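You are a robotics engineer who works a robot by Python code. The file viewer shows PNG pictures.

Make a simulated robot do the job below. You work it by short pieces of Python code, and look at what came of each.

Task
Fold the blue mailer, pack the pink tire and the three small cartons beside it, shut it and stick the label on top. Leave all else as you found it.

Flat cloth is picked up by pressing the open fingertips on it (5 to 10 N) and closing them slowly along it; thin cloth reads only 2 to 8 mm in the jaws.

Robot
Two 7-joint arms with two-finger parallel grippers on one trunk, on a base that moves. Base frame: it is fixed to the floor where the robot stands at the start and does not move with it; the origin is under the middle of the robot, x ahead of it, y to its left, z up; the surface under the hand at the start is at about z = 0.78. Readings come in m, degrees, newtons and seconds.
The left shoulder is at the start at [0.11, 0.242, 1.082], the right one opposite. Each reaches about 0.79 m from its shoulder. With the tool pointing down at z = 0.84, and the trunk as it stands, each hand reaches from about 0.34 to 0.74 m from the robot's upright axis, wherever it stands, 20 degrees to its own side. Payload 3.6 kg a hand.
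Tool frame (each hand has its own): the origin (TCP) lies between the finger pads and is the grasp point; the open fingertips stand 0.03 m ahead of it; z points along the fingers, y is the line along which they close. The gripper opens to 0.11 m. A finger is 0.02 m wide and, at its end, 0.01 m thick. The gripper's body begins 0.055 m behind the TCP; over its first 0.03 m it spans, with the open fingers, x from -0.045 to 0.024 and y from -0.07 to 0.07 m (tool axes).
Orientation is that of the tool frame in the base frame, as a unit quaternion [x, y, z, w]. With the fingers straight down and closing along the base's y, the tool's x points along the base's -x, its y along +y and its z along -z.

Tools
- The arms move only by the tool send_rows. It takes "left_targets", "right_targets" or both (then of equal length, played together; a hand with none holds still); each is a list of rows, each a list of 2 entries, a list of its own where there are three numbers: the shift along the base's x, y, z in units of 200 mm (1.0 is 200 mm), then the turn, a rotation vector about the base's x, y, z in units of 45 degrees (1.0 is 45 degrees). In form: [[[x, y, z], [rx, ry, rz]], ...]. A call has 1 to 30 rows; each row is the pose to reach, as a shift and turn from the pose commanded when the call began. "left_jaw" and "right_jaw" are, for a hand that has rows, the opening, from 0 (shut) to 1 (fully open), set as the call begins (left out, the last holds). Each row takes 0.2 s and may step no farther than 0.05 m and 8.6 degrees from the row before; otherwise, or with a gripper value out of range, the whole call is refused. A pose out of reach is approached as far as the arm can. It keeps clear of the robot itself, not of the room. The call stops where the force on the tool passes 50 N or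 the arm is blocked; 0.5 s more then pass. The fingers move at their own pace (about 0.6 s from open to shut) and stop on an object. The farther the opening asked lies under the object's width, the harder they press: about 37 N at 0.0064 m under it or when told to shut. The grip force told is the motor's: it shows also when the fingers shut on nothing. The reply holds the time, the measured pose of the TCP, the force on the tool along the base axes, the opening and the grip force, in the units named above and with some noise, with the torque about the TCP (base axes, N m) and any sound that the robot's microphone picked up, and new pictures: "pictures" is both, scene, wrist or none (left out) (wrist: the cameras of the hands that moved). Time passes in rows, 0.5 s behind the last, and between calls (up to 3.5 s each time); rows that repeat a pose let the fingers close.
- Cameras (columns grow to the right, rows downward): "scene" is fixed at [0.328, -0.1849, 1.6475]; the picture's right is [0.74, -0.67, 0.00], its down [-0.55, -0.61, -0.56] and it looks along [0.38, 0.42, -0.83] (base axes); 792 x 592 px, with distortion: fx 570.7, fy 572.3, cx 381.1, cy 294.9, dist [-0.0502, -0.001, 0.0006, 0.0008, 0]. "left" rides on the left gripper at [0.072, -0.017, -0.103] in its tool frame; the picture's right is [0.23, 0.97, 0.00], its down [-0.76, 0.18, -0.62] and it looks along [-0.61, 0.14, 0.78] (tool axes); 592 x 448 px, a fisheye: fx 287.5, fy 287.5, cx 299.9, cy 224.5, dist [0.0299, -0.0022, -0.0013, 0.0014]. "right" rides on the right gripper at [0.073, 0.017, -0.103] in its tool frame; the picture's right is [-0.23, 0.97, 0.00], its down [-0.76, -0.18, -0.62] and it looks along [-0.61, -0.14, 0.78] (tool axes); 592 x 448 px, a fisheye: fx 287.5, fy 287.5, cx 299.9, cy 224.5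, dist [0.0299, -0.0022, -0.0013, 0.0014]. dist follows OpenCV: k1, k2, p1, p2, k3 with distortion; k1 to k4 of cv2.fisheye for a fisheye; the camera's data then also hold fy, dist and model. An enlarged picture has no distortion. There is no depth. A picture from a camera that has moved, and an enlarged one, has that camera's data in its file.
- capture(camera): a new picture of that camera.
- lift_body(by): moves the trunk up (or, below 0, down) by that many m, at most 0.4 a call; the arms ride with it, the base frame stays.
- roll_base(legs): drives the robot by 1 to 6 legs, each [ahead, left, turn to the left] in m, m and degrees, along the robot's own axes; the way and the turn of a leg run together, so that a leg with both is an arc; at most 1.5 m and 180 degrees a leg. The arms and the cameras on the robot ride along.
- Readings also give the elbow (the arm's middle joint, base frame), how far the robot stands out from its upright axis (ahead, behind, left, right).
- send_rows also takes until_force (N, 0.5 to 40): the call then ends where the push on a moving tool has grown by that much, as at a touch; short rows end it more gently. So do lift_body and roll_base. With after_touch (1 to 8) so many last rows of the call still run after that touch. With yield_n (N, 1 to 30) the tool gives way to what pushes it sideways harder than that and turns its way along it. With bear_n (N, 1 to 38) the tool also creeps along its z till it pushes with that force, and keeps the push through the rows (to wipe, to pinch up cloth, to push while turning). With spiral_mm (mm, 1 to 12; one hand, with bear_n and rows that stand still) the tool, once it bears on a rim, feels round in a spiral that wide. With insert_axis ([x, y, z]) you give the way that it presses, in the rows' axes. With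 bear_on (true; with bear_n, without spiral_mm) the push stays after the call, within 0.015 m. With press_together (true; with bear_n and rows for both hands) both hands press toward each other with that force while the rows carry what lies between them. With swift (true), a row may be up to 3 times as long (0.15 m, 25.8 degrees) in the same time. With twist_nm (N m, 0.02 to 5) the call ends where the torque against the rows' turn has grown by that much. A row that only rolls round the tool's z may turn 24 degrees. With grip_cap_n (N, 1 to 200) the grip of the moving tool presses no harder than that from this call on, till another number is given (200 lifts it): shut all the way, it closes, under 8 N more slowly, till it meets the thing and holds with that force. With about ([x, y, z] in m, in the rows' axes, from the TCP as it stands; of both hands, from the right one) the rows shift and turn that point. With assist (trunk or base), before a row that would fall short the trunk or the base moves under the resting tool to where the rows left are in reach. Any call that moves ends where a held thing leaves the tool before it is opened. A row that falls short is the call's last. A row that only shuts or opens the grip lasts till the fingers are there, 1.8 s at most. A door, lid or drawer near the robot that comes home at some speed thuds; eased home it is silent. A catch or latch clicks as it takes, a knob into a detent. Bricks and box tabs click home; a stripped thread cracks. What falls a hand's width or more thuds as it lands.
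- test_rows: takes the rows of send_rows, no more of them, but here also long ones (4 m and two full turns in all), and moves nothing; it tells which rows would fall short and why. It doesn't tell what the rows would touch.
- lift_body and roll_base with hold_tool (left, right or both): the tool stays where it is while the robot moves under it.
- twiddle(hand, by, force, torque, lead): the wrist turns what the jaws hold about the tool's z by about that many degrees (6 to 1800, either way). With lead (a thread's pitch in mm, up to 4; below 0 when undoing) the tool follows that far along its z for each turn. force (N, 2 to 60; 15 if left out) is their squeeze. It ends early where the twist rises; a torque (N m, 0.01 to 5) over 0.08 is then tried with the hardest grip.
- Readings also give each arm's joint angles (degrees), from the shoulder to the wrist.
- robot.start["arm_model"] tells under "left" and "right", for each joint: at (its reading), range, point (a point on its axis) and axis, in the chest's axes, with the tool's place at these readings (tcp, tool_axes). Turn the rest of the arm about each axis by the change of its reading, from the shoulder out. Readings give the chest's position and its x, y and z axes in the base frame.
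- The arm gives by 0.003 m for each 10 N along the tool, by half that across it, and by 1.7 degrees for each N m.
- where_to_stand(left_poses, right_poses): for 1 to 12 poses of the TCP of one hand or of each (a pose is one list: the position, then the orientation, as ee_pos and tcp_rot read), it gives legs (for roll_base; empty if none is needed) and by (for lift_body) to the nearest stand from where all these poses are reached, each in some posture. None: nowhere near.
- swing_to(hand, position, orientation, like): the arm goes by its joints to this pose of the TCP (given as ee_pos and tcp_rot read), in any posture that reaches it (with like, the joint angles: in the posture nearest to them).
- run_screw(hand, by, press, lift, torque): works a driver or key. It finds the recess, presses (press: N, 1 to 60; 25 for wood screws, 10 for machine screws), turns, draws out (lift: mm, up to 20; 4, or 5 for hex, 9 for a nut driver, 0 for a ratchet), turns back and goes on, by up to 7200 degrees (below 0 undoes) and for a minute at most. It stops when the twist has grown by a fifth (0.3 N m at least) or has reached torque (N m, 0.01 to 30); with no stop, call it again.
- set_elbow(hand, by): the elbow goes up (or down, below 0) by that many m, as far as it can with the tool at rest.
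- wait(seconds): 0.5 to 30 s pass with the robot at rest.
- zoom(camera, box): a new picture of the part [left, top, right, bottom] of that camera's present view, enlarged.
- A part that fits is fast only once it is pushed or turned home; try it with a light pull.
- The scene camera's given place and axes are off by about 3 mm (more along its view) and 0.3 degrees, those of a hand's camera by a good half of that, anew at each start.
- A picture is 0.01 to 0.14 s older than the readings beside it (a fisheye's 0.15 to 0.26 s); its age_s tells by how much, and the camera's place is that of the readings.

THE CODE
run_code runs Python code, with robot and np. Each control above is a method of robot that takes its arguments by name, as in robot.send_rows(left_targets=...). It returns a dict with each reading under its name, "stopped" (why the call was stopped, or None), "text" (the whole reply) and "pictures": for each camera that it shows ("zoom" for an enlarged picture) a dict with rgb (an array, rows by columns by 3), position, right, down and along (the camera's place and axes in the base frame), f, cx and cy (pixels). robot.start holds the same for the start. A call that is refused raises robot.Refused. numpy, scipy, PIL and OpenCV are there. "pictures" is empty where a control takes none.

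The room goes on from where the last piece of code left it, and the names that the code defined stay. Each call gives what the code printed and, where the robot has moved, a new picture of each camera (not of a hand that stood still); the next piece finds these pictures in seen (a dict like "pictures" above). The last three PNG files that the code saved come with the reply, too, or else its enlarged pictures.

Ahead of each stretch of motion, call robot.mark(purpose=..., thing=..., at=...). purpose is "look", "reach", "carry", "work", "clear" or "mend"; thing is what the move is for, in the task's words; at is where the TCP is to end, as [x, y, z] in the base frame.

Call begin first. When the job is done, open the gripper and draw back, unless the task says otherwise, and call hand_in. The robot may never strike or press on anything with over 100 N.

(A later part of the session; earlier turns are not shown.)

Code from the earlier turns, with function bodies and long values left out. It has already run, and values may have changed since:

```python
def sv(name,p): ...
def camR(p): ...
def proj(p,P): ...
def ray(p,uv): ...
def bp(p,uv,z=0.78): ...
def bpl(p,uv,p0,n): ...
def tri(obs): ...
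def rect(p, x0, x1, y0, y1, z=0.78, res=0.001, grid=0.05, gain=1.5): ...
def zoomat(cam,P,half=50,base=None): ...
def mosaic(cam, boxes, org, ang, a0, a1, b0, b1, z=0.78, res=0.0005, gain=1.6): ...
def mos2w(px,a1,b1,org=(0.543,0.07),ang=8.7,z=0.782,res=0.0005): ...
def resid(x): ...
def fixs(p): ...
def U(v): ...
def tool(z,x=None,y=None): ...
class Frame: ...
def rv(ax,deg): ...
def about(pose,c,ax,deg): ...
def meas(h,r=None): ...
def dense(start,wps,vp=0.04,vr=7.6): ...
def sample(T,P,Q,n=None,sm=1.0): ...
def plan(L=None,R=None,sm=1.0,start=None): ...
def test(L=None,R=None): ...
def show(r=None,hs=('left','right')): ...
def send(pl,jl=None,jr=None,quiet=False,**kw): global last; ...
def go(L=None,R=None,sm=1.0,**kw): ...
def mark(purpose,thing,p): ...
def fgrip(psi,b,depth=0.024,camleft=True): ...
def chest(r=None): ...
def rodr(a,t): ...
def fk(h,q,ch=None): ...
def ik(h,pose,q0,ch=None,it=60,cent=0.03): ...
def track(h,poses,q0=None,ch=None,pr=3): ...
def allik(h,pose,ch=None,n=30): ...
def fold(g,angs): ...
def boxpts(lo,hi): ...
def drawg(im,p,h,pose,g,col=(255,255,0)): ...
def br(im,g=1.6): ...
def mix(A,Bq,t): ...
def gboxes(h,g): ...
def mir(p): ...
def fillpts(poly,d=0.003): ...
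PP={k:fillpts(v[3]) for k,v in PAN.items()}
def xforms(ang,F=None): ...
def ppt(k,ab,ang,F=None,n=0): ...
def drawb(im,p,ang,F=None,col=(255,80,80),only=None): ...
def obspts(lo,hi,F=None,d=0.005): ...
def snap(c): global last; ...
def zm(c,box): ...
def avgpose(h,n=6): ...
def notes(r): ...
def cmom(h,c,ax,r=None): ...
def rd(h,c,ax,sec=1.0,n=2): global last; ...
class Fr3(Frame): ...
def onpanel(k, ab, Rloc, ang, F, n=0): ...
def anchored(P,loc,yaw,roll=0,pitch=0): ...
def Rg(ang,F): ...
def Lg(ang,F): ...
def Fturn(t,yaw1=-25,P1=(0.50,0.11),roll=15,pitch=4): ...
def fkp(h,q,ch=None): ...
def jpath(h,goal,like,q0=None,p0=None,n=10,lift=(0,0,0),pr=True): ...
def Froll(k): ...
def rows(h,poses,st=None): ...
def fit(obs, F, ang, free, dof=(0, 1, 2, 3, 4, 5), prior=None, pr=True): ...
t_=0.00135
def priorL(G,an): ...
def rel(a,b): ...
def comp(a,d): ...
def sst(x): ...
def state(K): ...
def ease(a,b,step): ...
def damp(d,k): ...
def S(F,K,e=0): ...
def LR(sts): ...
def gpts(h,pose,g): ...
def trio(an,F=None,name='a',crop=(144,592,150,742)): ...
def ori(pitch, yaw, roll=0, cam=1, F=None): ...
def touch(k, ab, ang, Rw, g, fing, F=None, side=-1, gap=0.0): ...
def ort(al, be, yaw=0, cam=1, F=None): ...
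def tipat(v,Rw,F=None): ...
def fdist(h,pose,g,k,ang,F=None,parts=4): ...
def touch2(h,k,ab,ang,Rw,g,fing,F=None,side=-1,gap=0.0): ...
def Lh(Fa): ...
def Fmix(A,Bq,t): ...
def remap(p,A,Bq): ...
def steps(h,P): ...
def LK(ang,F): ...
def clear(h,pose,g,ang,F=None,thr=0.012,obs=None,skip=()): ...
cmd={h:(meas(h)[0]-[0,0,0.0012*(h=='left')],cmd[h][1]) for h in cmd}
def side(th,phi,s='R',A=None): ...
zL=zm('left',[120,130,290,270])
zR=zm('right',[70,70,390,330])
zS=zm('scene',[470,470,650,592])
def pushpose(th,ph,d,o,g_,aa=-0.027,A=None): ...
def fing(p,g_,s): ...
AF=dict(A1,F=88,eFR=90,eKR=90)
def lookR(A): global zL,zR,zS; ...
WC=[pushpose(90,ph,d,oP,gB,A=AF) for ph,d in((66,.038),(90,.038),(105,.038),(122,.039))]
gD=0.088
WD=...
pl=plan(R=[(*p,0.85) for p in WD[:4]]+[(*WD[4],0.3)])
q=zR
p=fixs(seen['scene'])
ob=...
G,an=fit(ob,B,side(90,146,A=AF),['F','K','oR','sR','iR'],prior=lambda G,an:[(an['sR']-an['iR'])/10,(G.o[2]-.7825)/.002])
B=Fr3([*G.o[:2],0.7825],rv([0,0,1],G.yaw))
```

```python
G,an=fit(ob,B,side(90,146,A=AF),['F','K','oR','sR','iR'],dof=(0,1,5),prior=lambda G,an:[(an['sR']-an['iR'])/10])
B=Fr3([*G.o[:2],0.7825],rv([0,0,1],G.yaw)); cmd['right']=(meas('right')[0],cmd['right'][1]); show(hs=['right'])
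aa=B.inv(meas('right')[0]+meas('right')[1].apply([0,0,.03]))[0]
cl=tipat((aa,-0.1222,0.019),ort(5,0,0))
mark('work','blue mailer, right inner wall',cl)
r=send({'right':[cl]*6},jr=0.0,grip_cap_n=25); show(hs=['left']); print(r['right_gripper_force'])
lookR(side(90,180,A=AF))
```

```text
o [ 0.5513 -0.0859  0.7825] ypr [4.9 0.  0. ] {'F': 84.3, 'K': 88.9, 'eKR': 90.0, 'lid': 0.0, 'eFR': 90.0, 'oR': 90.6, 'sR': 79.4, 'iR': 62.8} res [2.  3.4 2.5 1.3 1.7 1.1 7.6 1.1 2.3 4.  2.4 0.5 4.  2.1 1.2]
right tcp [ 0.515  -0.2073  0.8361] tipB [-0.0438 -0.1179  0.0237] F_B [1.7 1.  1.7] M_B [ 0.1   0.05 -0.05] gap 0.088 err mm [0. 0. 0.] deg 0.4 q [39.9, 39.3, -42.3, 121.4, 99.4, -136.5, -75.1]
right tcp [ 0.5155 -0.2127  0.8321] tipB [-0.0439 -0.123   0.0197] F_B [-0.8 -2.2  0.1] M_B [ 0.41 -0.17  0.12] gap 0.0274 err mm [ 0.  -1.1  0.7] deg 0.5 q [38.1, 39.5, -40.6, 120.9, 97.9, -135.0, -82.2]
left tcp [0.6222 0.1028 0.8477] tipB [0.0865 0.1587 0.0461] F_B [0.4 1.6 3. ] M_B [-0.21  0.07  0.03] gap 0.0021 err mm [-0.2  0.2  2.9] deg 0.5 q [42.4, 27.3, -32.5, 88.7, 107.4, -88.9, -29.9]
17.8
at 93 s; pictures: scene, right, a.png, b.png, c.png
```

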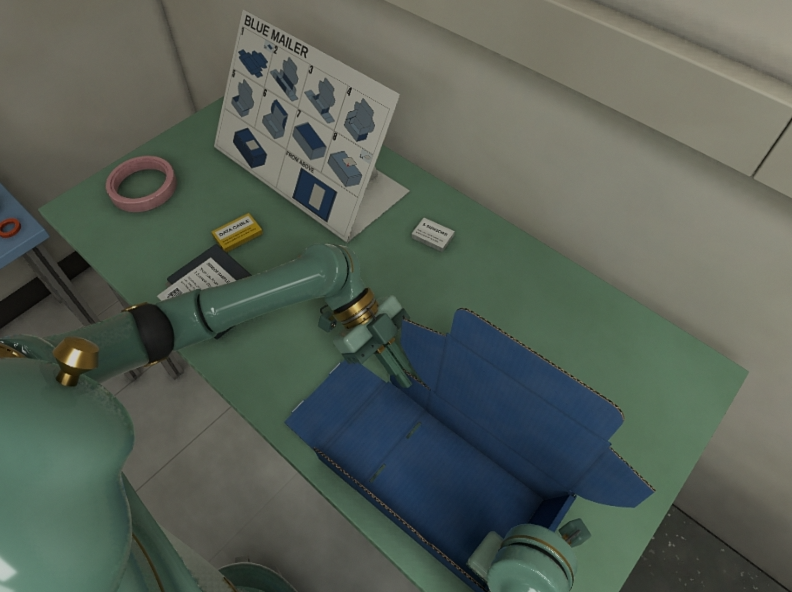

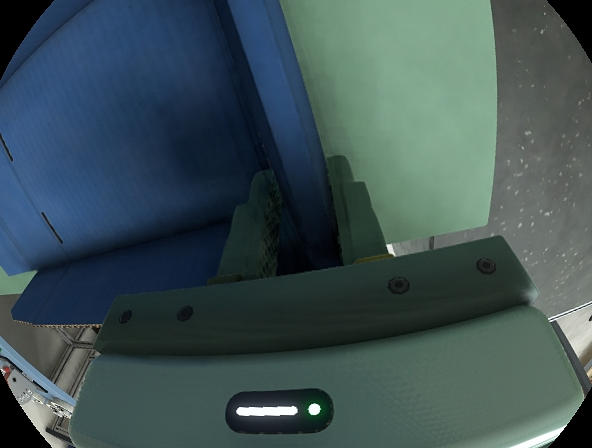

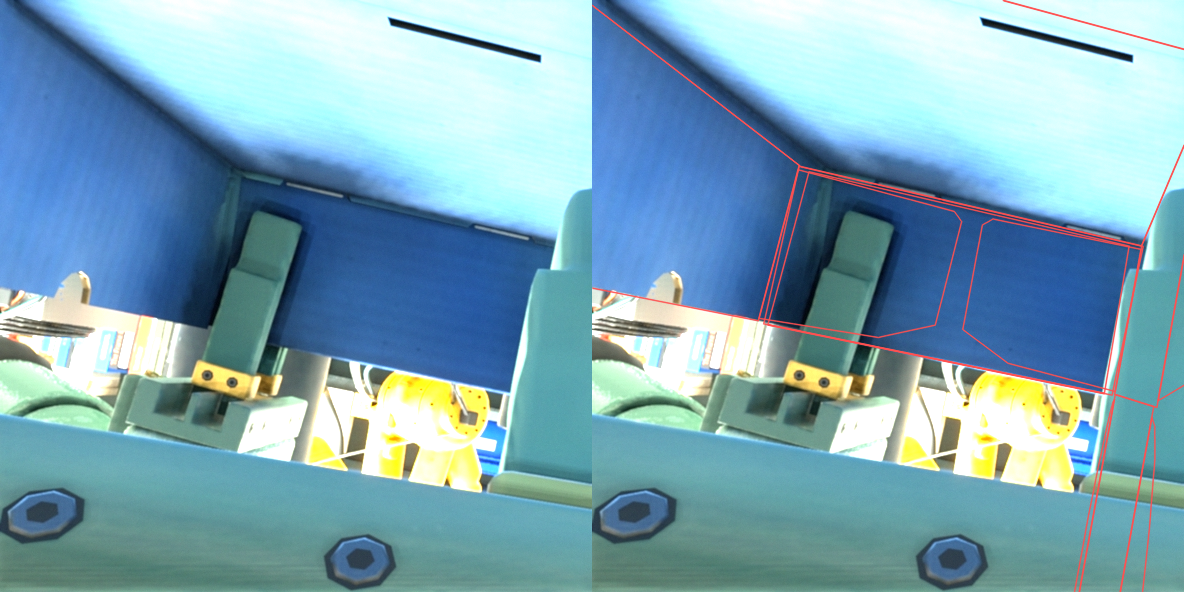

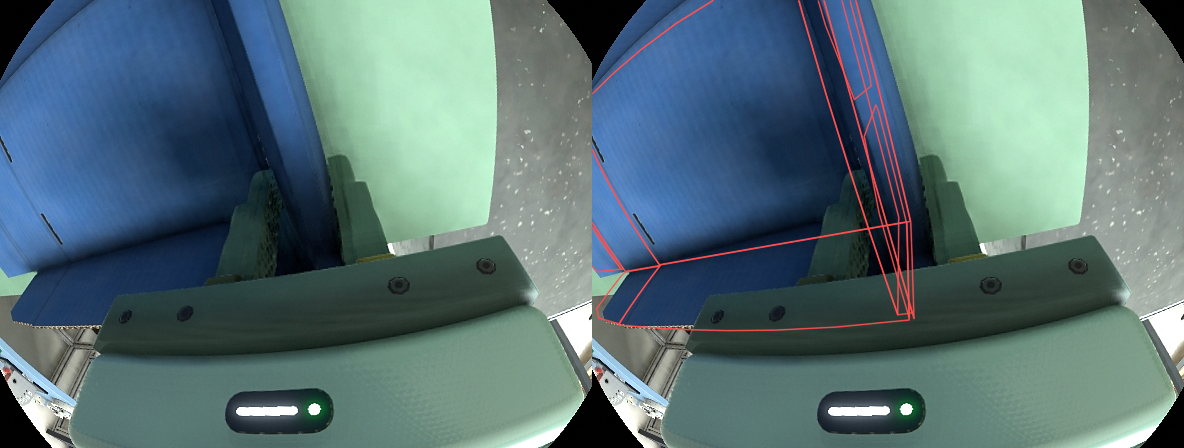

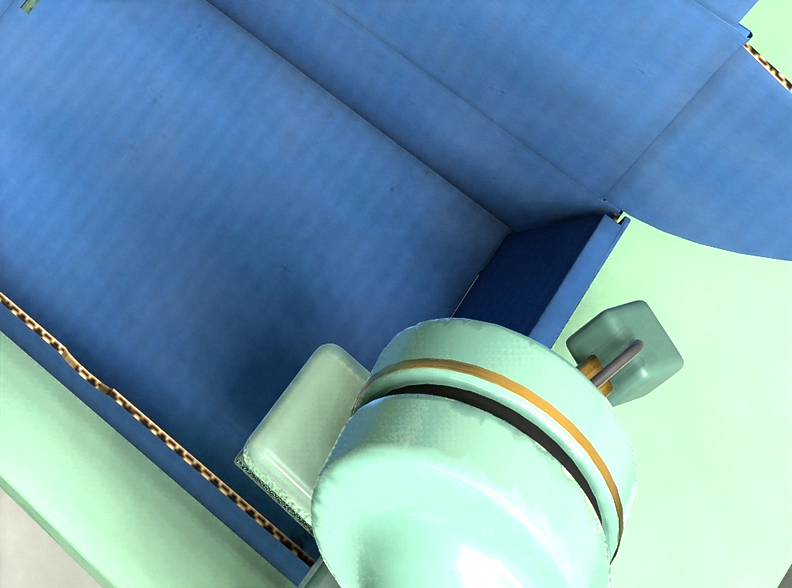

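```python
last=robot.wait(seconds=1.0); notes(last); show(); print(last['right_gripper_force'],last['right_mean force'],last['left_mean force'])
z1=zm('left',[180,150,280,250]); z2=zm('right',[170,0,370,270]); z3=zm('scene',[520,470,600,545])
sv('a',br(z1['rgb'],2.4)); sv('b',br(z2['rgb'],2.4)); sv('c',br(z3['rgb'],2.4))
```

```text
left tcp [0.6226 0.1036 0.8478] tipB [0.0871 0.1596 0.0461] F_B [1.1 3.5 3.9] M_B [-0.05 -0.01  0.1 ] gap 0.0021 err mm [0.2 1.  3. ] deg 0.4 q [42.3, 27.4, -32.4, 88.8, 107.2, -88.8, -29.9]
right tcp [ 0.5159 -0.2125  0.8323] tipB [-0.0434 -0.1228  0.0199] F_B [-3.8 -5.2  2.2] M_B [ 0.42 -0.07  0.31] gap 0.0245 err mm [ 0.4 -0.9  0.9] deg 0.7 q [37.9, 39.5, -40.4, 120.9, 97.7, -134.7, -82.8]
21.7 [-2.88, -4.54, 2.21] [1.64, 2.85, 3.57]
at 94 s; pictures: scene, a.png, b.png, c.png
```

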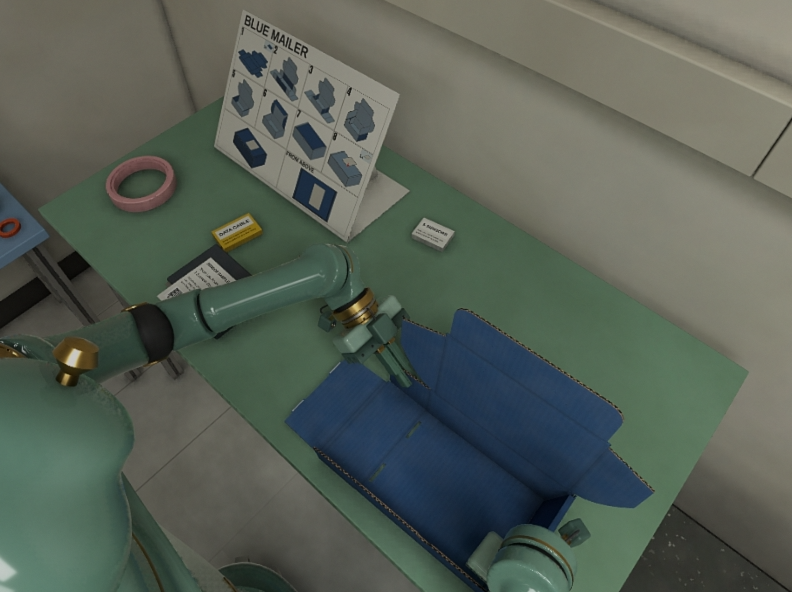

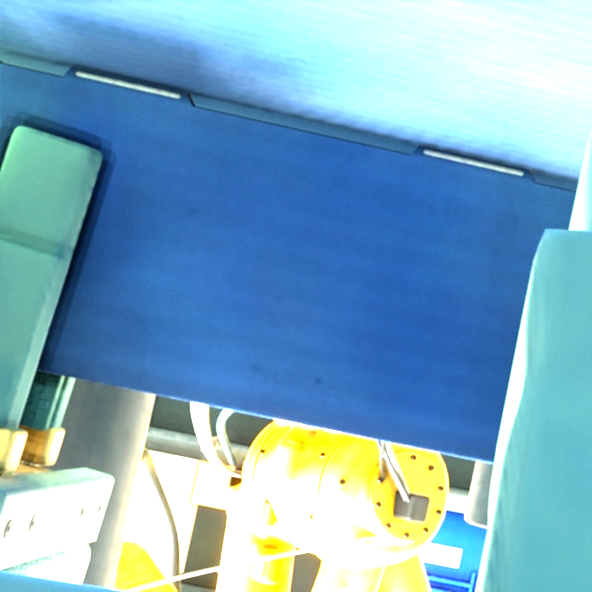

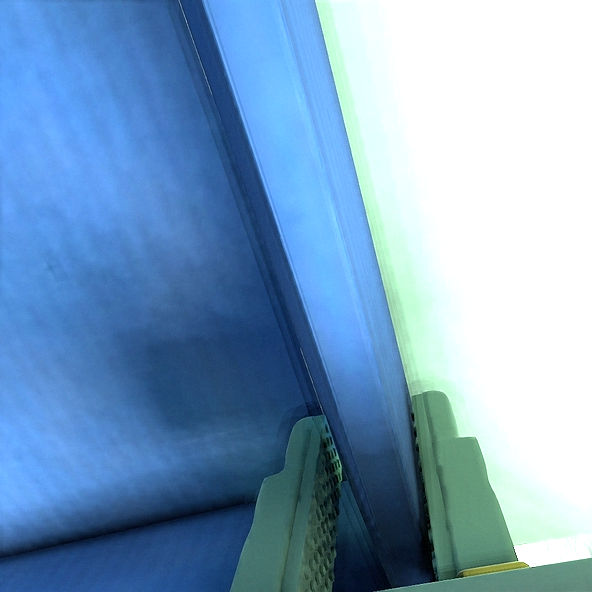

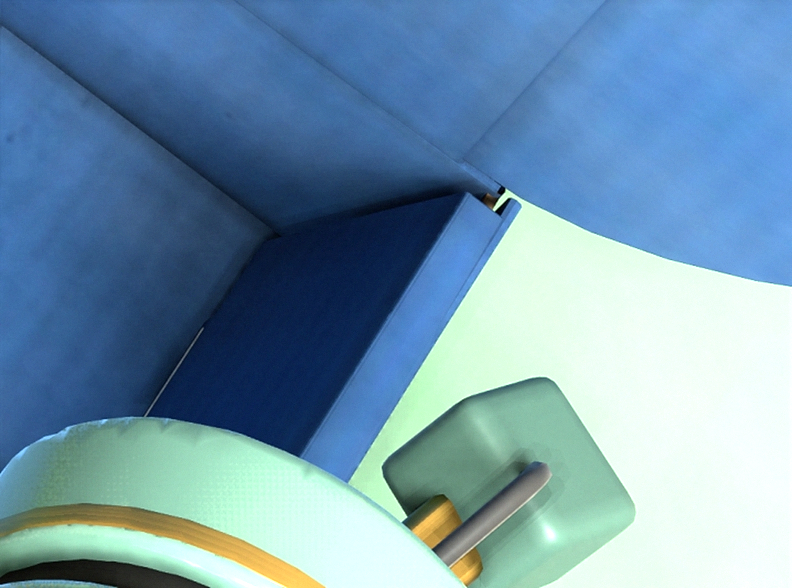

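```python
cmd['left']=(meas('left')[0]-[0,0,0.001],cmd['left'][1])
r=send({'left':[cmd['left']]*6,'right':[cl]*6},jl=0.04,jr=0.0,grip_cap_n=200); print(r['right_gripper_force'])
z1=zm('left',[150,130,310,270]); z2=zm('right',[170,0,370,270])
sv('a',br(z1['rgb'],2.2)); sv('b',br(z2['rgb'],2.4))
```

```text
left tcp [0.6231 0.1029 0.8471] tipB [0.0873 0.1588 0.0455] F_B [0.8 0.4 0.5] M_B [-0.   -0.01 -0.01] gap 0.04 err mm [ 0.5 -0.7  0.3] deg 0.5 q [42.4, 27.2, -32.5, 88.4, 107.5, -89.1, -30.3]
right tcp [ 0.5158 -0.2121  0.8331] tipB [-0.0435 -0.1227  0.0207] F_B [-0.9 -0.7  2.7] M_B [ 0.07 -0.4   0.04] gap 0.0089 err mm [ 0.3 -0.5  1.7] deg 0.3 q [38.6, 39.6, -41.3, 120.9, 98.0, -135.3, -81.2]
36.9
at 96 s; pictures: scene, right, left, a.png, b.png
```

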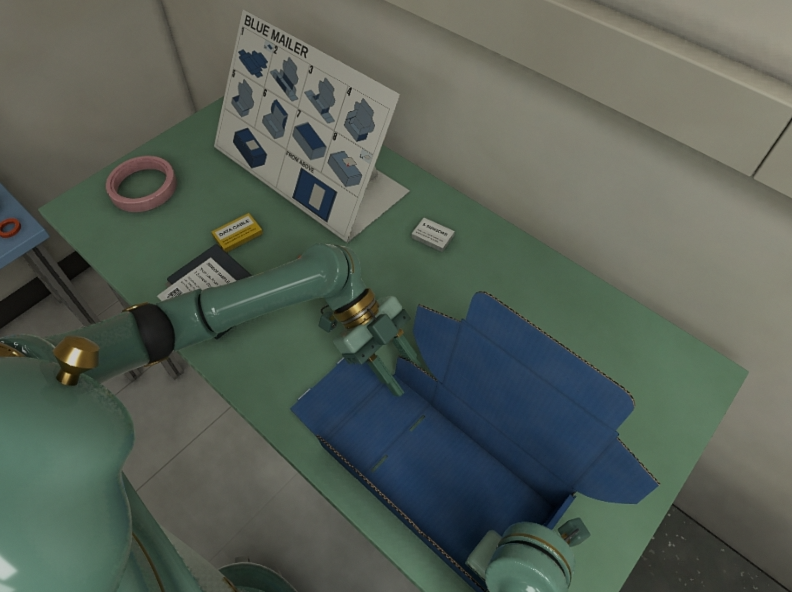

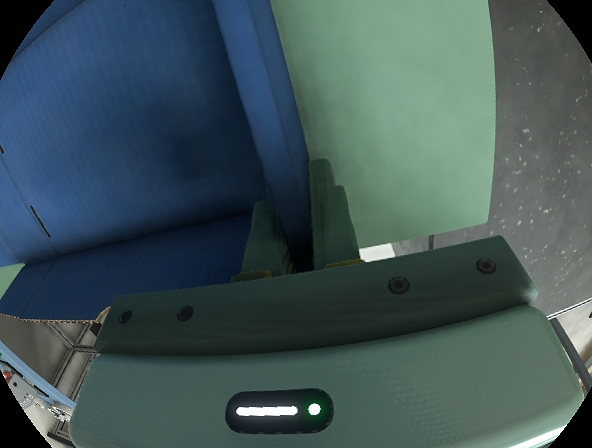

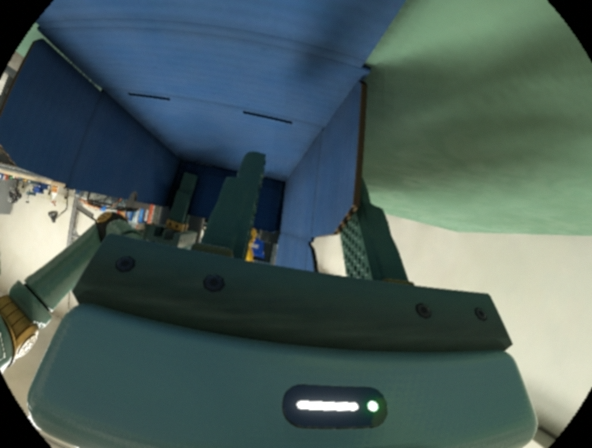

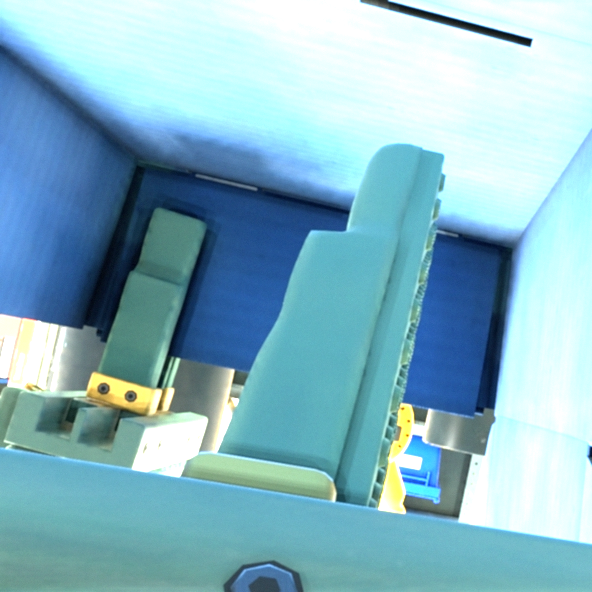

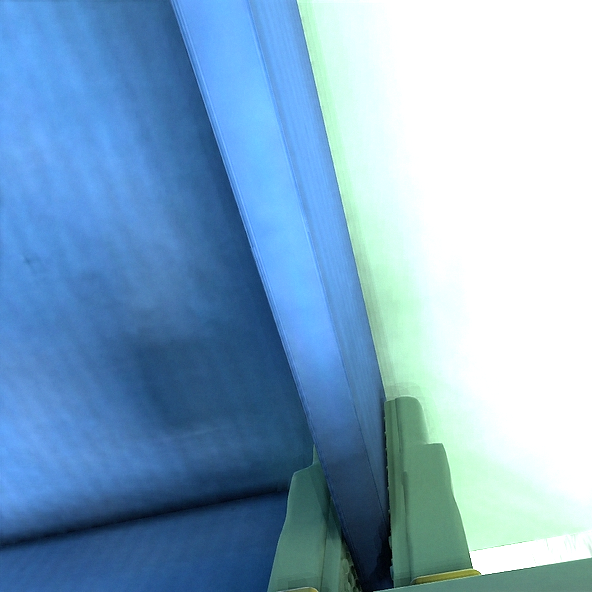

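```python
print(r['text']); print([k for k in r.keys()])
z1=zm('left',[185,150,235,190]); z3=zm('scene',[525,475,595,540]); sv('a',br(z1['rgb'],2.6)); sv('b',br(z3['rgb'],2.6))
```

```text
time: 95.5
left_ee_pos: [0.6231, 0.1029, 0.8471]
left_tcp_rot: [0.607, 0.671, -0.296, 0.306]
left_ft_force: [0.8, 0.5, 0.5]
left_mean force: [-0.14, 0.24, 0.31]
left_moment: [0.0, -0.01, -0.01]
left_finger_gap: 0.04
left_gripper_force: 0.0
left_joint angles: [42.4, 27.2, -32.5, 88.4, 107.5, -89.1, -30.3]
left_elbow: [0.3521, 0.371, 0.9256]
right_ee_pos: [0.5158, -0.2121, 0.8331]
right_tcp_rot: [0.998, 0.041, 0.045, -0.002]
right_ft_force: [-0.8, -0.8, 2.7]
right_mean force: [-0.31, -0.54, 2.91]
right_moment: [0.1, -0.39, 0.04]
right_finger_gap: 0.0089
right_gripper_force: 36.9
right_joint angles: [38.6, 39.6, -41.3, 120.9, 98.0, -135.3, -81.2]
right_elbow: [0.3184, -0.4264, 0.942]
left joints allow a turn about the tool's z of: [140.0, -210.0]
right joints allow a turn about the tool's z of: [250.0, -100.0]
trunk travel left (down, up): [-0.27, 0.493]
robot x, y, heading: [0.0998, 0.0043, 0.1]
stands out: [0.581, 0.293, 0.447, 0.501]
chest position: [0.1603, -0.0003, 1.1574]
chest axes: [[0.9844, -0.0015, -0.1759], [0.0015, 1.0, -0.0001], [0.1759, -0.0002, 0.9844]]
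['stopped', 'text', 'time', 'left_ee_pos', 'left_tcp_rot', 'left_ft_force', 'left_mean force', 'left_moment', 'left_finger_gap', 'left_gripper_force', 'left_joint angles', 'left_elbow', 'right_ee_pos', 'right_tcp_rot', 'right_ft_force', 'right_mean force', 'right_moment', 'right_finger_gap', 'right_gripper_force', 'right_joint angles', 'right_elbow', "left joints allow a turn about the tool's z of", "right joints allow a turn about the tool's z of", 'trunk travel left (down, up)', 'robot x, y, heading', 'stands out', 'chest position', 'chest axes', 'pictures']
at 96 s; pictures: a.png, b.png
```

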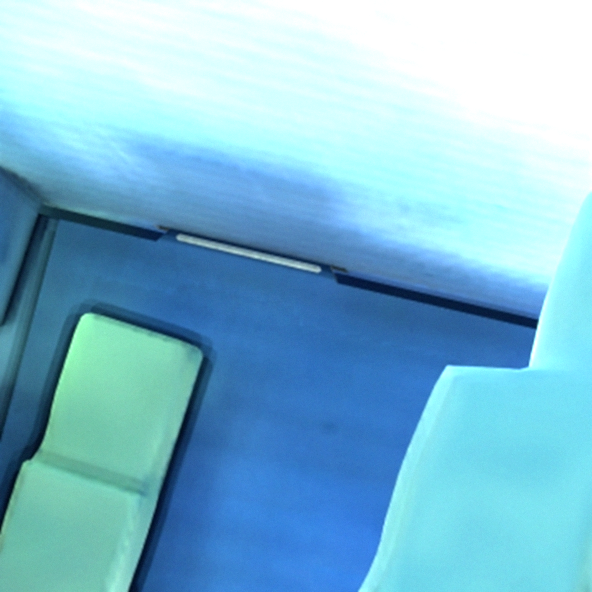

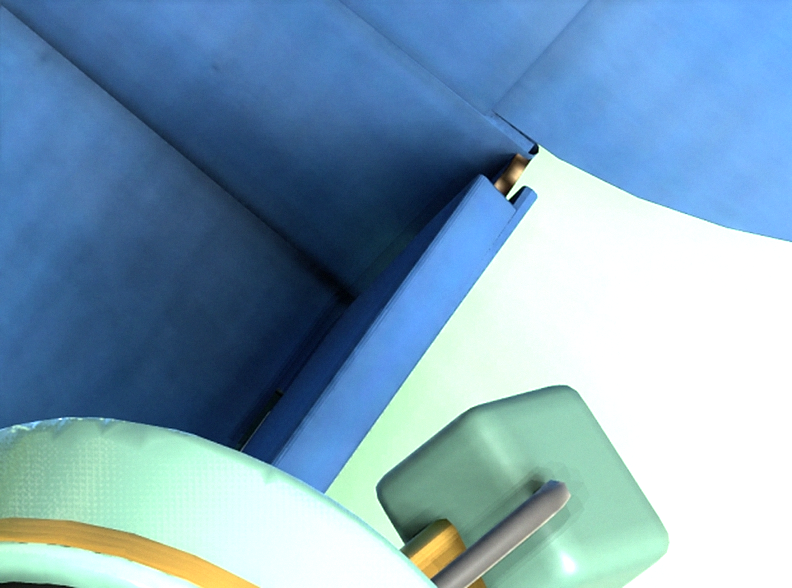

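```python
dn=(cl[0]-[0,0,0.012],cl[1]); mark('work','blue mailer, right inner wall',dn)
r=send({'right':[(cl[0]-[0,0,d],cl[1]) for d in(0.002,0.004,0.006,0.008,0.010,0.012,0.012)]},jr=0.0,grip_cap_n=15,until_force=34); cmd['right']=dn if not r['stopped'] else cmd['right']
print(r['right_gripper_force'])
z1=zm('left',[185,150,235,190]); z3=zm('scene',[525,475,595,540]); sv('a',br(z1['rgb'],2.6)); sv('b',br(z3['rgb'],2.6))
```

```text
>> heard: click, click
right tcp [ 0.516  -0.2118  0.8234] tipB [-0.0432 -0.1223  0.011 ] F_B [ 0.9 -0.6 13.6] M_B [-0.09  0.01  0.01] gap 0.0094 err mm [ 0.5 -0.2  4. ] deg 0.4 q [36.3, 38.4, -39.8, 120.2, 95.2, -134.5, -83.5]
13.2
at 97 s; pictures: scene, right, a.png, b.png
```

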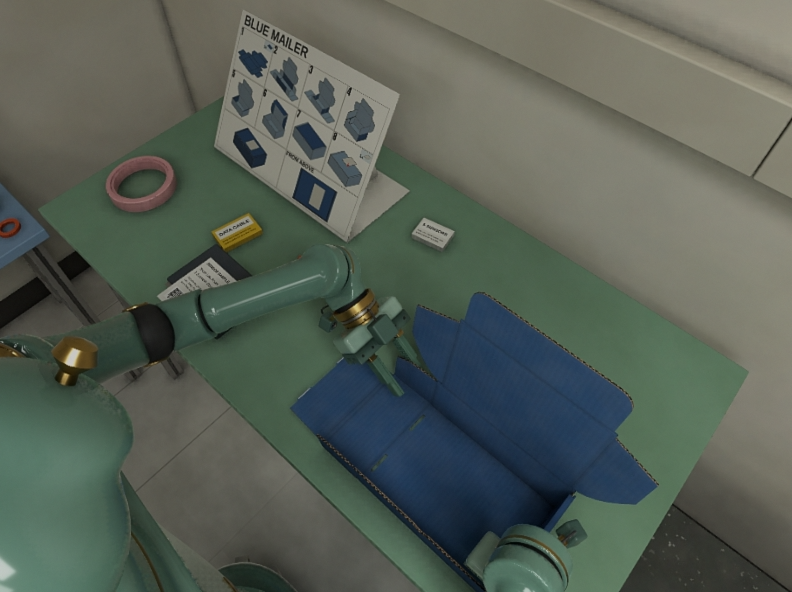

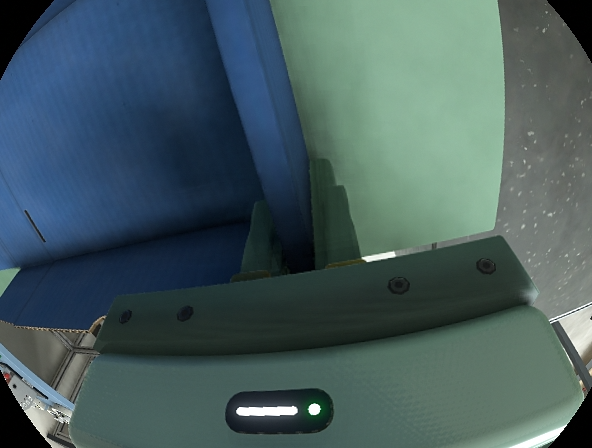

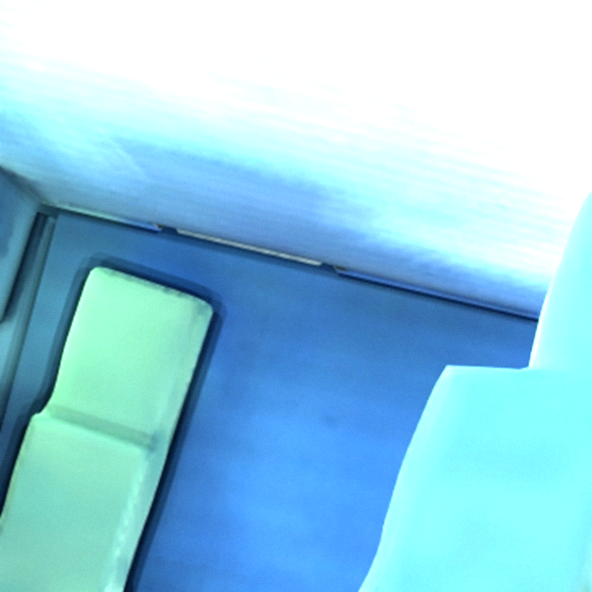

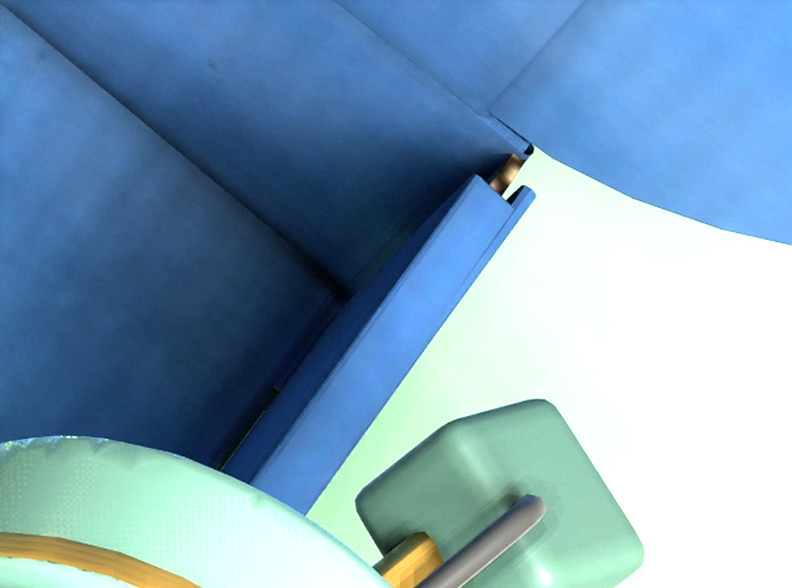

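```python
zC=zm('scene',[280,340,470,490]); l=snap('left'); q=snap('right'); p=snap('scene')
sv('a',br(zC['rgb'],2.0))
```

```text
at 97 s; pictures: a.png
```

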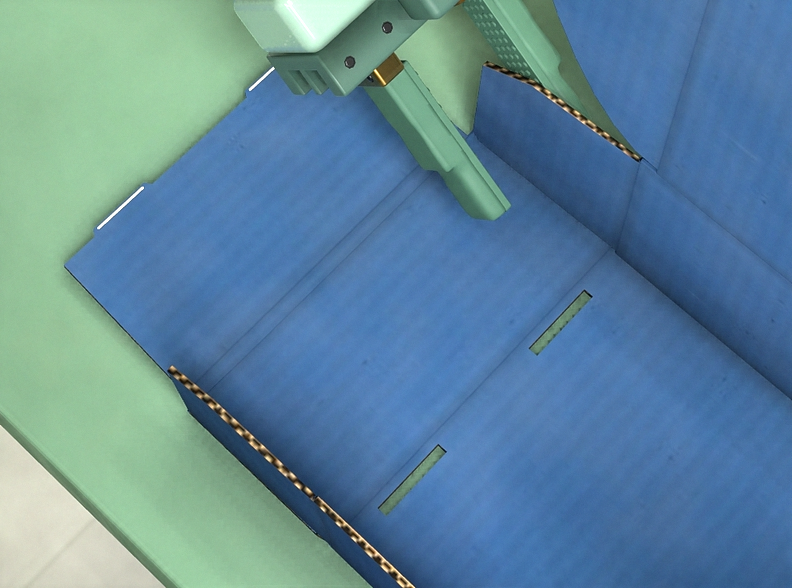

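```python
ob=[(zC,'base',(.0443,.1193,t_),(560,322.5)),(zC,'base',(-.0443,.1193,t_),(412,481)),(zC,'iL',(-.078,.286,t_),(65,266)),(zC,'eKL',(.1435,.2025),(486,64)),(zC,'K',(.162,.123),(642,159)),(zC,'eFL',(-.1435,.2025),(170,368)),(zC,'F',(-.1617,.123),(315,497)),
(z3,'oR',(.0852,-.2038),(529,189)),(z3,'K',(.162,-.123),(530,149)),(q,'base',(-.0443,.1193,t_),(35,226),.002),(l,'base',(-.0443,.1193,t_),(149,96),.002),(l,'base',(.0443,.1193,t_),(267,117),.002)]
A3=dict(F=83,K=82,oR=90,sR=90,iR=90,eFR=90,eKR=90)
G,an=fit(ob,B,A3,['F','K','eKL'],dof=(0,1,5)); B=Fr3([*G.o[:2],0.7822],rv([0,0,1],G.yaw)); A3=dict(an); show()
WE=[];AE=[]
for e,pi,yw,l_ in((12,42,-82,.042),(35,46,-62,.046),(60,52,-40,.05),(85,56,-20,.054),(110,58,-8,.056),(135,58,-3,.057),(150,58,0,.057),(163,58,0,.057)):
    a2=dict(A3,eKL=e); pz=touch2('left','eKL',(0.124,0.123+l_),a2,ori(pi,yw,cam=-1),0.04,1); WE.append((*pz,0.8 if e<120 else 0.35)); AE.append(a2)
    print(e,fing(pz,.04,1),clear('left',pz,.04,a2,thr=.015))
r=test(L=WE)
```

```text
o [ 0.5667 -0.0831  0.7825] ypr [4.7 0.  0. ] {'F': 85.2, 'K': 84.9, 'oR': 90.0, 'sR': 90.0, 'iR': 90.0, 'eFR': 90.0, 'eKR': 90.0, 'eKL': 0.8} res [0.3 0.7 0.7 0.5 0.2 0.2 0.3 0.2 0.6 1.2 0.9 0.6]
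left tcp [0.6229 0.103  0.8472] tipB [0.0709 0.1578 0.0459] F_B [ 0.8 -0.1 -0.4] M_B [-0.01 -0.03  0.01] gap 0.04 err mm [ 0.3 -0.6  0.4] deg 0.5 q [42.5, 27.1, -32.6, 88.4, 107.4, -89.1, -30.3]
right tcp [ 0.516  -0.2118  0.8234] tipB [-0.0583 -0.1239  0.0113] F_B [ 0.9 -0.6 13.6] M_B [-0.09  0.01  0.01] gap 0.0094 err mm [ 0.5 -0.2  4. ] deg 0.4 q [36.3, 38.4, -39.8, 120.2, 95.2, -134.5, -83.5]
12 [0.0865 0.1657 0.0397] {'eKL': 'tip+ 1'}
35 [0.0677 0.165  0.0413] {'eKL': 'tip+ 1'}
60 [0.0486 0.1547 0.043 ] {'eKL': 'tip+ 1'}
85 [0.0349 0.1357 0.0443] {'eKL': 'tip+ 1'}
110 [0.0172 0.1541 0.0458] {'eKL': 'tip- 1'}
135 [0.041  0.0894 0.0437] {'eKL': 'tip+ 1'}
150 [0.0509 0.0786 0.0428] {'eKL': 'tip+ 1'}
163 [0.0621 0.0713 0.0418] {'eKL': 'tip+ 1'}
every row is in reach
at 97 s; pictures: scene
```

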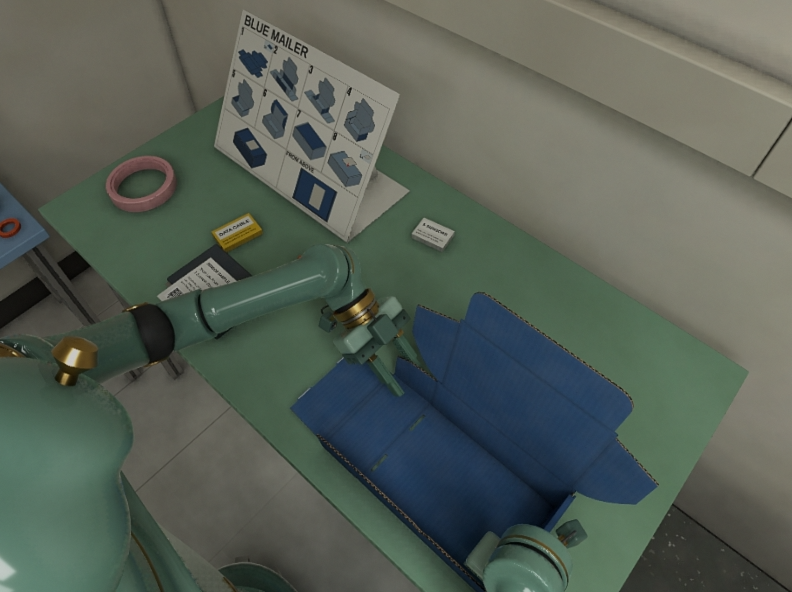

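```python
def fdist(h,pose,g,k,ang,F=None,fing=0):
    R,t=xforms(ang,F)[k]; Q=(PP[k]@R.T+t-pose[0])@pose[1].as_matrix(); o=[]; gb=gboxes(h,g)
    for lo,hi in ([gb[0],gb[2]] if fing>0 else [gb[1],gb[3]] if fing<0 else gb[:4]):
        d=np.maximum(np.array(lo)-Q,Q-np.array(hi)); o.append((np.linalg.norm(np.maximum(d,0),axis=1)+np.minimum(d.max(1),0)).min())
    return min(o)
def touch2(h,k,ab,ang,Rw,g,fing,F=None,side=-1,gap=0.0):
    p=touch(k,ab,ang,Rw,g,fing,F,side,gap+0.03); n=side*xforms(ang,F)[k][0][:,2]
    for _ in range(12):
        d=fdist(h,p,g,k,ang,F,fing)-0.00135-gap; p=(p[0]-n*d*0.9,p[1])
    return p
WE=[]
for e,pi,yw,l_ in((12,42,-82,.042),(35,46,-62,.046),(60,52,-40,.05),(85,56,-20,.054),(110,58,-8,.056),(135,58,-3,.057),(150,58,0,.057),(165,58,0,.057)):
    a2=dict(A3,eKL=e); pz=touch2('left','eKL',(0.124,0.123+l_),a2,ori(pi,yw,cam=-1),0.04,1); WE.append((*pz,0.9 if e<120 else 0.5)); print(e,clear('left',pz,.04,a2,thr=.015))
cmd['left']=meas('left'); up=(cmd['right'][0]+[0,0,0.003],cmd['right'][1])
pl=plan(L=WE[:6]); pl['right']=[up]*len(pl['left'])
mark('work','blue mailer, back left ear',WE[-1])
r=send(pl,jr=0.0,grip_cap_n=200)
r=go(L=[(p[0],p[1],0.15) for p in WE[6:]],until_force=4)
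trio(dict(A3,eKL=165))
```

```text
12 {'eKL': 'tip+ 1'}
35 {'eKL': 'tip+ 1'}
60 {'eKL': 'tip+ 1'}
85 {'eKL': 'tip+ 1'}
110 {'eKL': 'tip+ 1'}
135 {'eKL': 'tip+ 1'}
150 {'eKL': 'tip+ 1'}
165 {'eKL': 'tip+ 1'}
left tcp [ 0.5851 -0.0164  0.8531] tipB [0.0397 0.0643 0.0455] F_B [-0.2  0.6  0. ] M_B [0.   0.   0.01] gap 0.0404 err mm [ 0.  -0.3  1.7] deg 0.2 q [31.3, -10.4, -42.4, 101.4, 28.2, -125.6, 84.2]
right tcp [ 0.5158 -0.212   0.8234] tipB [-0.0586 -0.1243  0.0113] F_B [ 0.4 -1.   6.9] M_B [ 0.05 -0.44 -0.01] gap 0.0091 err mm [ 0.3 -0.4  1. ] deg 0.4 q [36.6, 38.5, -40.3, 120.2, 95.5, -135.0, -82.7]
left tcp [ 0.61   -0.0335  0.8513] tipB [0.063  0.0462 0.0436] F_B [-0.4  0.3 -0.2] M_B [-0.01 -0.01  0.05] gap 0.0402 err mm [-0.8  0.4  2. ] deg 0.6 q [36.0, -13.6, -42.0, 92.1, 25.9, -122.2, 85.9]
at 102 s; pictures: scene, left, a.png
```

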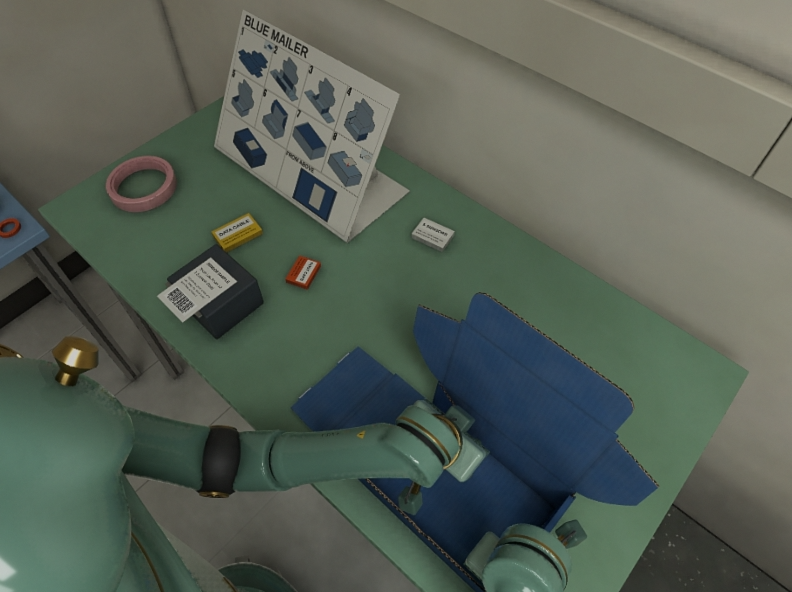

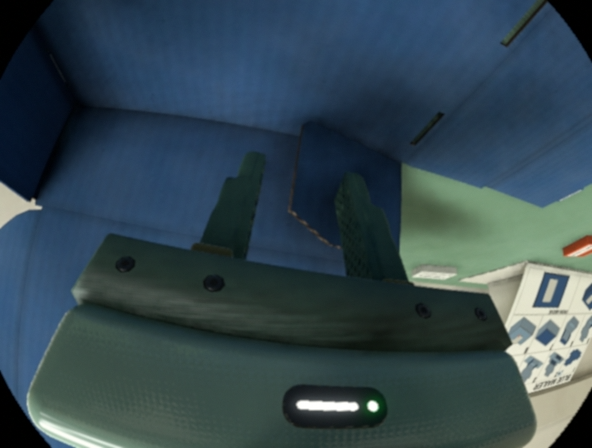

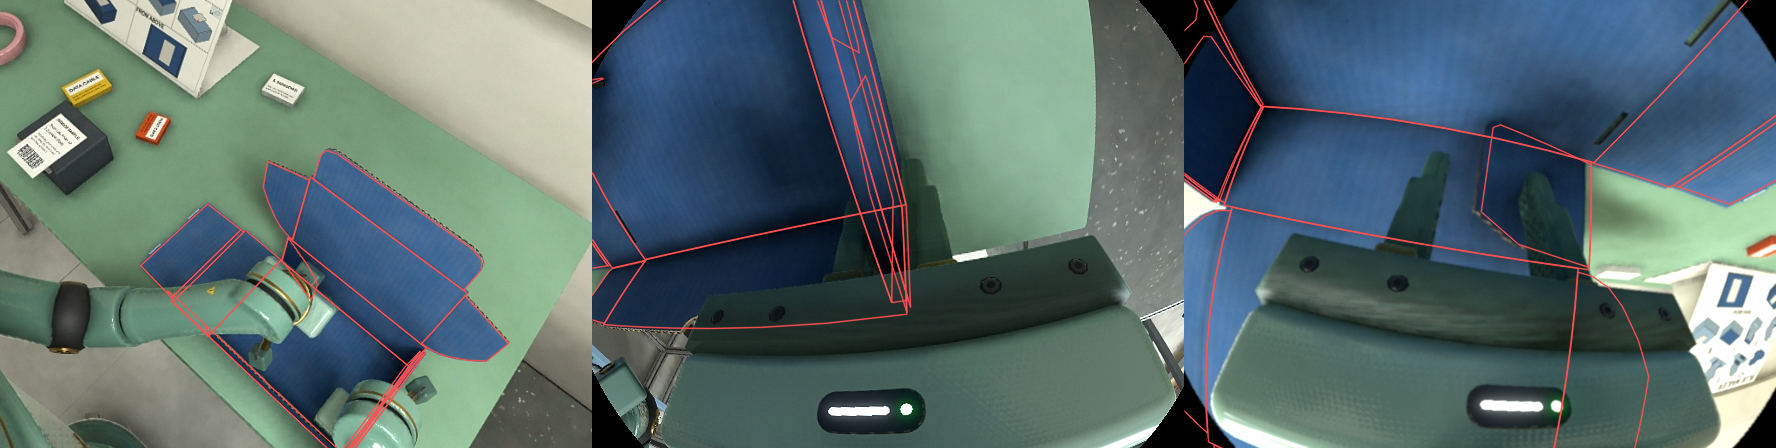

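```python
pz=touch2('left','eKL',(0.124,0.18),dict(A3,eKL=175),ori(58,0,cam=-1),0.04,1)
r=go(L=[(pz[0],pz[1],0.12)],until_force=4)
Bc=B; B4=Fr3([0.61,-0.115,0.7826],rv([0,0,1],4.7))
cmd['left']=(meas('left')[0],cmd['left'][1]); dR=rel((Bc.o,Bc.R),(meas('right')[0],cmd['right'][1]))
oF=ort(4,-22,cam=-1)
W=[tipat((0.02,0.075,0.055),ori(60,-3,cam=-1)),tipat((-0.025,0.125,0.108),ort(18,-12,cam=-1)),tipat((-0.112,0.18,0.105),oF),touch2('left','eFL',(-0.127,0.181),dict(A3,eFL=0),oF,0,0,gap=0.009)]
Wd=sample(*dense(cmd['left'],[(w[0],w[1],0.8) for w in W])); n=len(Wd); ts=[sst((i+1)/n) for i in range(n)]
PL=[remap(p,Bc,Fmix(Bc,B4,t)) for p,t in zip(Wd,ts)]; PR=[comp((Fmix(Bc,B4,t).o,Fmix(Bc,B4,t).R),dR) for t in ts]
print(n,steps('left',PL),[clear('left',p,0.04,dict(A3,eKL=150 if i<2 else 85),thr=.012) for i,p in enumerate(Wd)])
WE=[]
for e in (0,25,50,75,100,125,150,174):
    a2=dict(A3,eFL=e,eKL=85); o=ort(4-20*sst((e-90)/80),-22+8*e/174,cam=-1,F=B4); pz=touch2('left','eFL',(-0.127,0.181),a2,o,0,0,F=B4); WE.append(pz); print(e,B4.inv(pz[0]+pz[1].apply([0,0,.03])),clear('left',pz,0,a2,B4,thr=.015))
r=test(L=PL+WE,R=PR+[PR[-1]]*8); track('left',PL+WE,pr=3)
```

```text
left tcp [ 0.6198 -0.0377  0.8494] tipB [0.0724 0.0411 0.0417] F_B [-2.3  0.2  0.6] M_B [0.   0.05 0.04] gap 0.0402 err mm [-1.5 -1.2  1. ] deg 0.4 q [37.9, -13.8, -41.7, 89.0, 25.8, -120.0, 85.3]
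11 (np.float64(0.032), np.float64(6.0)) [{'eKL': 'tip+ -4'}, {'eKL': 'tip- 12'}, {}, {}, {}, {}, {}, {}, {}, {'eFL': 'tip- 9'}, {'eFL': 'tip- 10'}]
0 [-0.0996  0.181   0.0416] {'eFL': 'tip- 1'}
25 [-0.0765  0.1817  0.0435] {'eFL': 'tip- 1'}
50 [-0.0531  0.1717  0.0454] {'eFL': 'tip- 1'}
75 [-0.0353  0.1503  0.0469] {'eFL': 'tip- 1'}
100 [-0.0288  0.1252  0.0475] {'eFL': 'tip- 1'}
125 [-0.0327  0.1009  0.0471] {'eFL': 'tip- 1'}
150 [-0.0476  0.0793  0.0459] {'eFL': 'tip- 1'}
174 [-0.0706  0.0665  0.044 ] {'F': 'tip+ 8', 'eFL': 'tip- 1'}
every row is in reach
0 [  36.  -13.  -42.   94.   28. -123.   86.] err 0.000 elb [0.33 0.15 0.89] wr [ 0.51 -0.04  1.01]
3 [  26.  -18.  -30.  113.   41. -145.   85.] err 0.000 elb [0.28 0.13 0.88] wr [0.48 0.03 1.07]
6 [  17.  -22.  -18.  127.   65. -163.   93.] err 0.033 elb [0.24 0.12 0.87] wr [0.46 0.1  1.07]
9 [  11.  -22.  -11.  127.   72. -163.   88.] err 0.024 elb [0.21 0.12 0.87] wr [0.45 0.13 1.03]
12 [  17.  -22.   -7.  119.   72. -163.   86.] err 0.013 elb [0.24 0.12 0.87] wr [0.49 0.13 1.02]
15 [  34.  -11.  -21.  101.   80. -155.  102.] err 0.000 elb [0.33 0.17 0.89] wr [0.55 0.07 1.04]
18 [  51.   -5.  -42.   82.  107. -146.  119.] err 0.000 elb [0.4  0.2  0.94] wr [0.59 0.   1.03]
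at 104 s; pictures: scene, left
```

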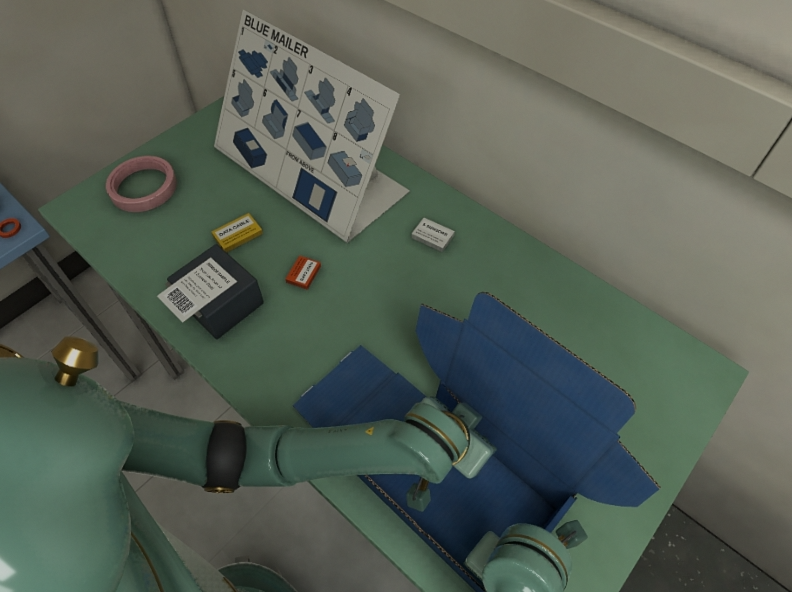

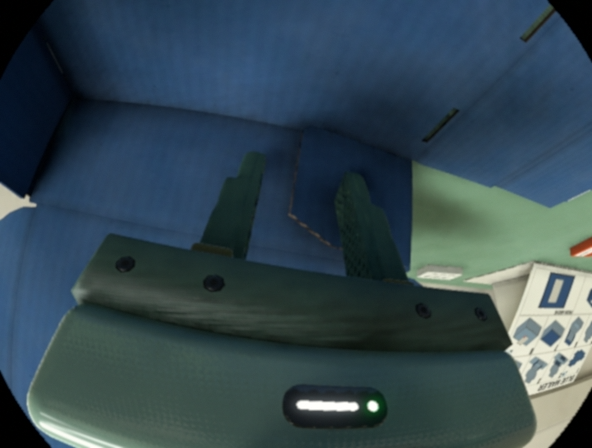

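```python
mark('reach','blue mailer, front left ear',PL[-1])
r=send({'left':PL,'right':PR}); B=B4; show(); print(r['left_elbow'])
trio(dict(A3,eKL=85))
```

```text
left tcp [0.4862 0.0701 0.8512] tipB [-0.0657  0.1482  0.0412] F_B [-1.2  0.4 -0.1] M_B [0.03 0.04 0.02] gap 0.0402 err mm [2.3 2.6 0. ] deg 0.2 q [40.3, 29.3, -49.3, 124.8, 88.5, -115.2, 110.6]
right tcp [ 0.559  -0.2438  0.8243] tipB [-0.0183 -0.1594  0.0122] F_B [0.7 1.5 6.2] M_B [ 0.05  0.17 -0.02] gap 0.0091 err mm [-0.3  0.1  0.5] deg 0.1 q [39.0, 37.8, -35.7, 110.4, 94.3, -131.8, -94.8]
left tcp [0.4862 0.0701 0.8512] tipB [-0.1062  0.1835  0.0408] F_B [-1.2  0.4 -0.1] M_B [0.03 0.04 0.02] gap 0.0402 err mm [2.3 2.6 0. ] deg 0.2 q [40.3, 29.3, -49.3, 124.8, 88.5, -115.2, 110.6]
right tcp [ 0.559  -0.2438  0.8243] tipB [-0.0588 -0.1241  0.0118] F_B [0.7 1.5 6.2] M_B [ 0.05  0.17 -0.02] gap 0.0091 err mm [-0.3  0.1  0.5] deg 0.1 q [39.0, 37.8, -35.7, 110.4, 94.3, -131.8, -94.8]
[0.3377, 0.3746, 0.9193]
at 107 s; pictures: scene, right, left, a.png
```

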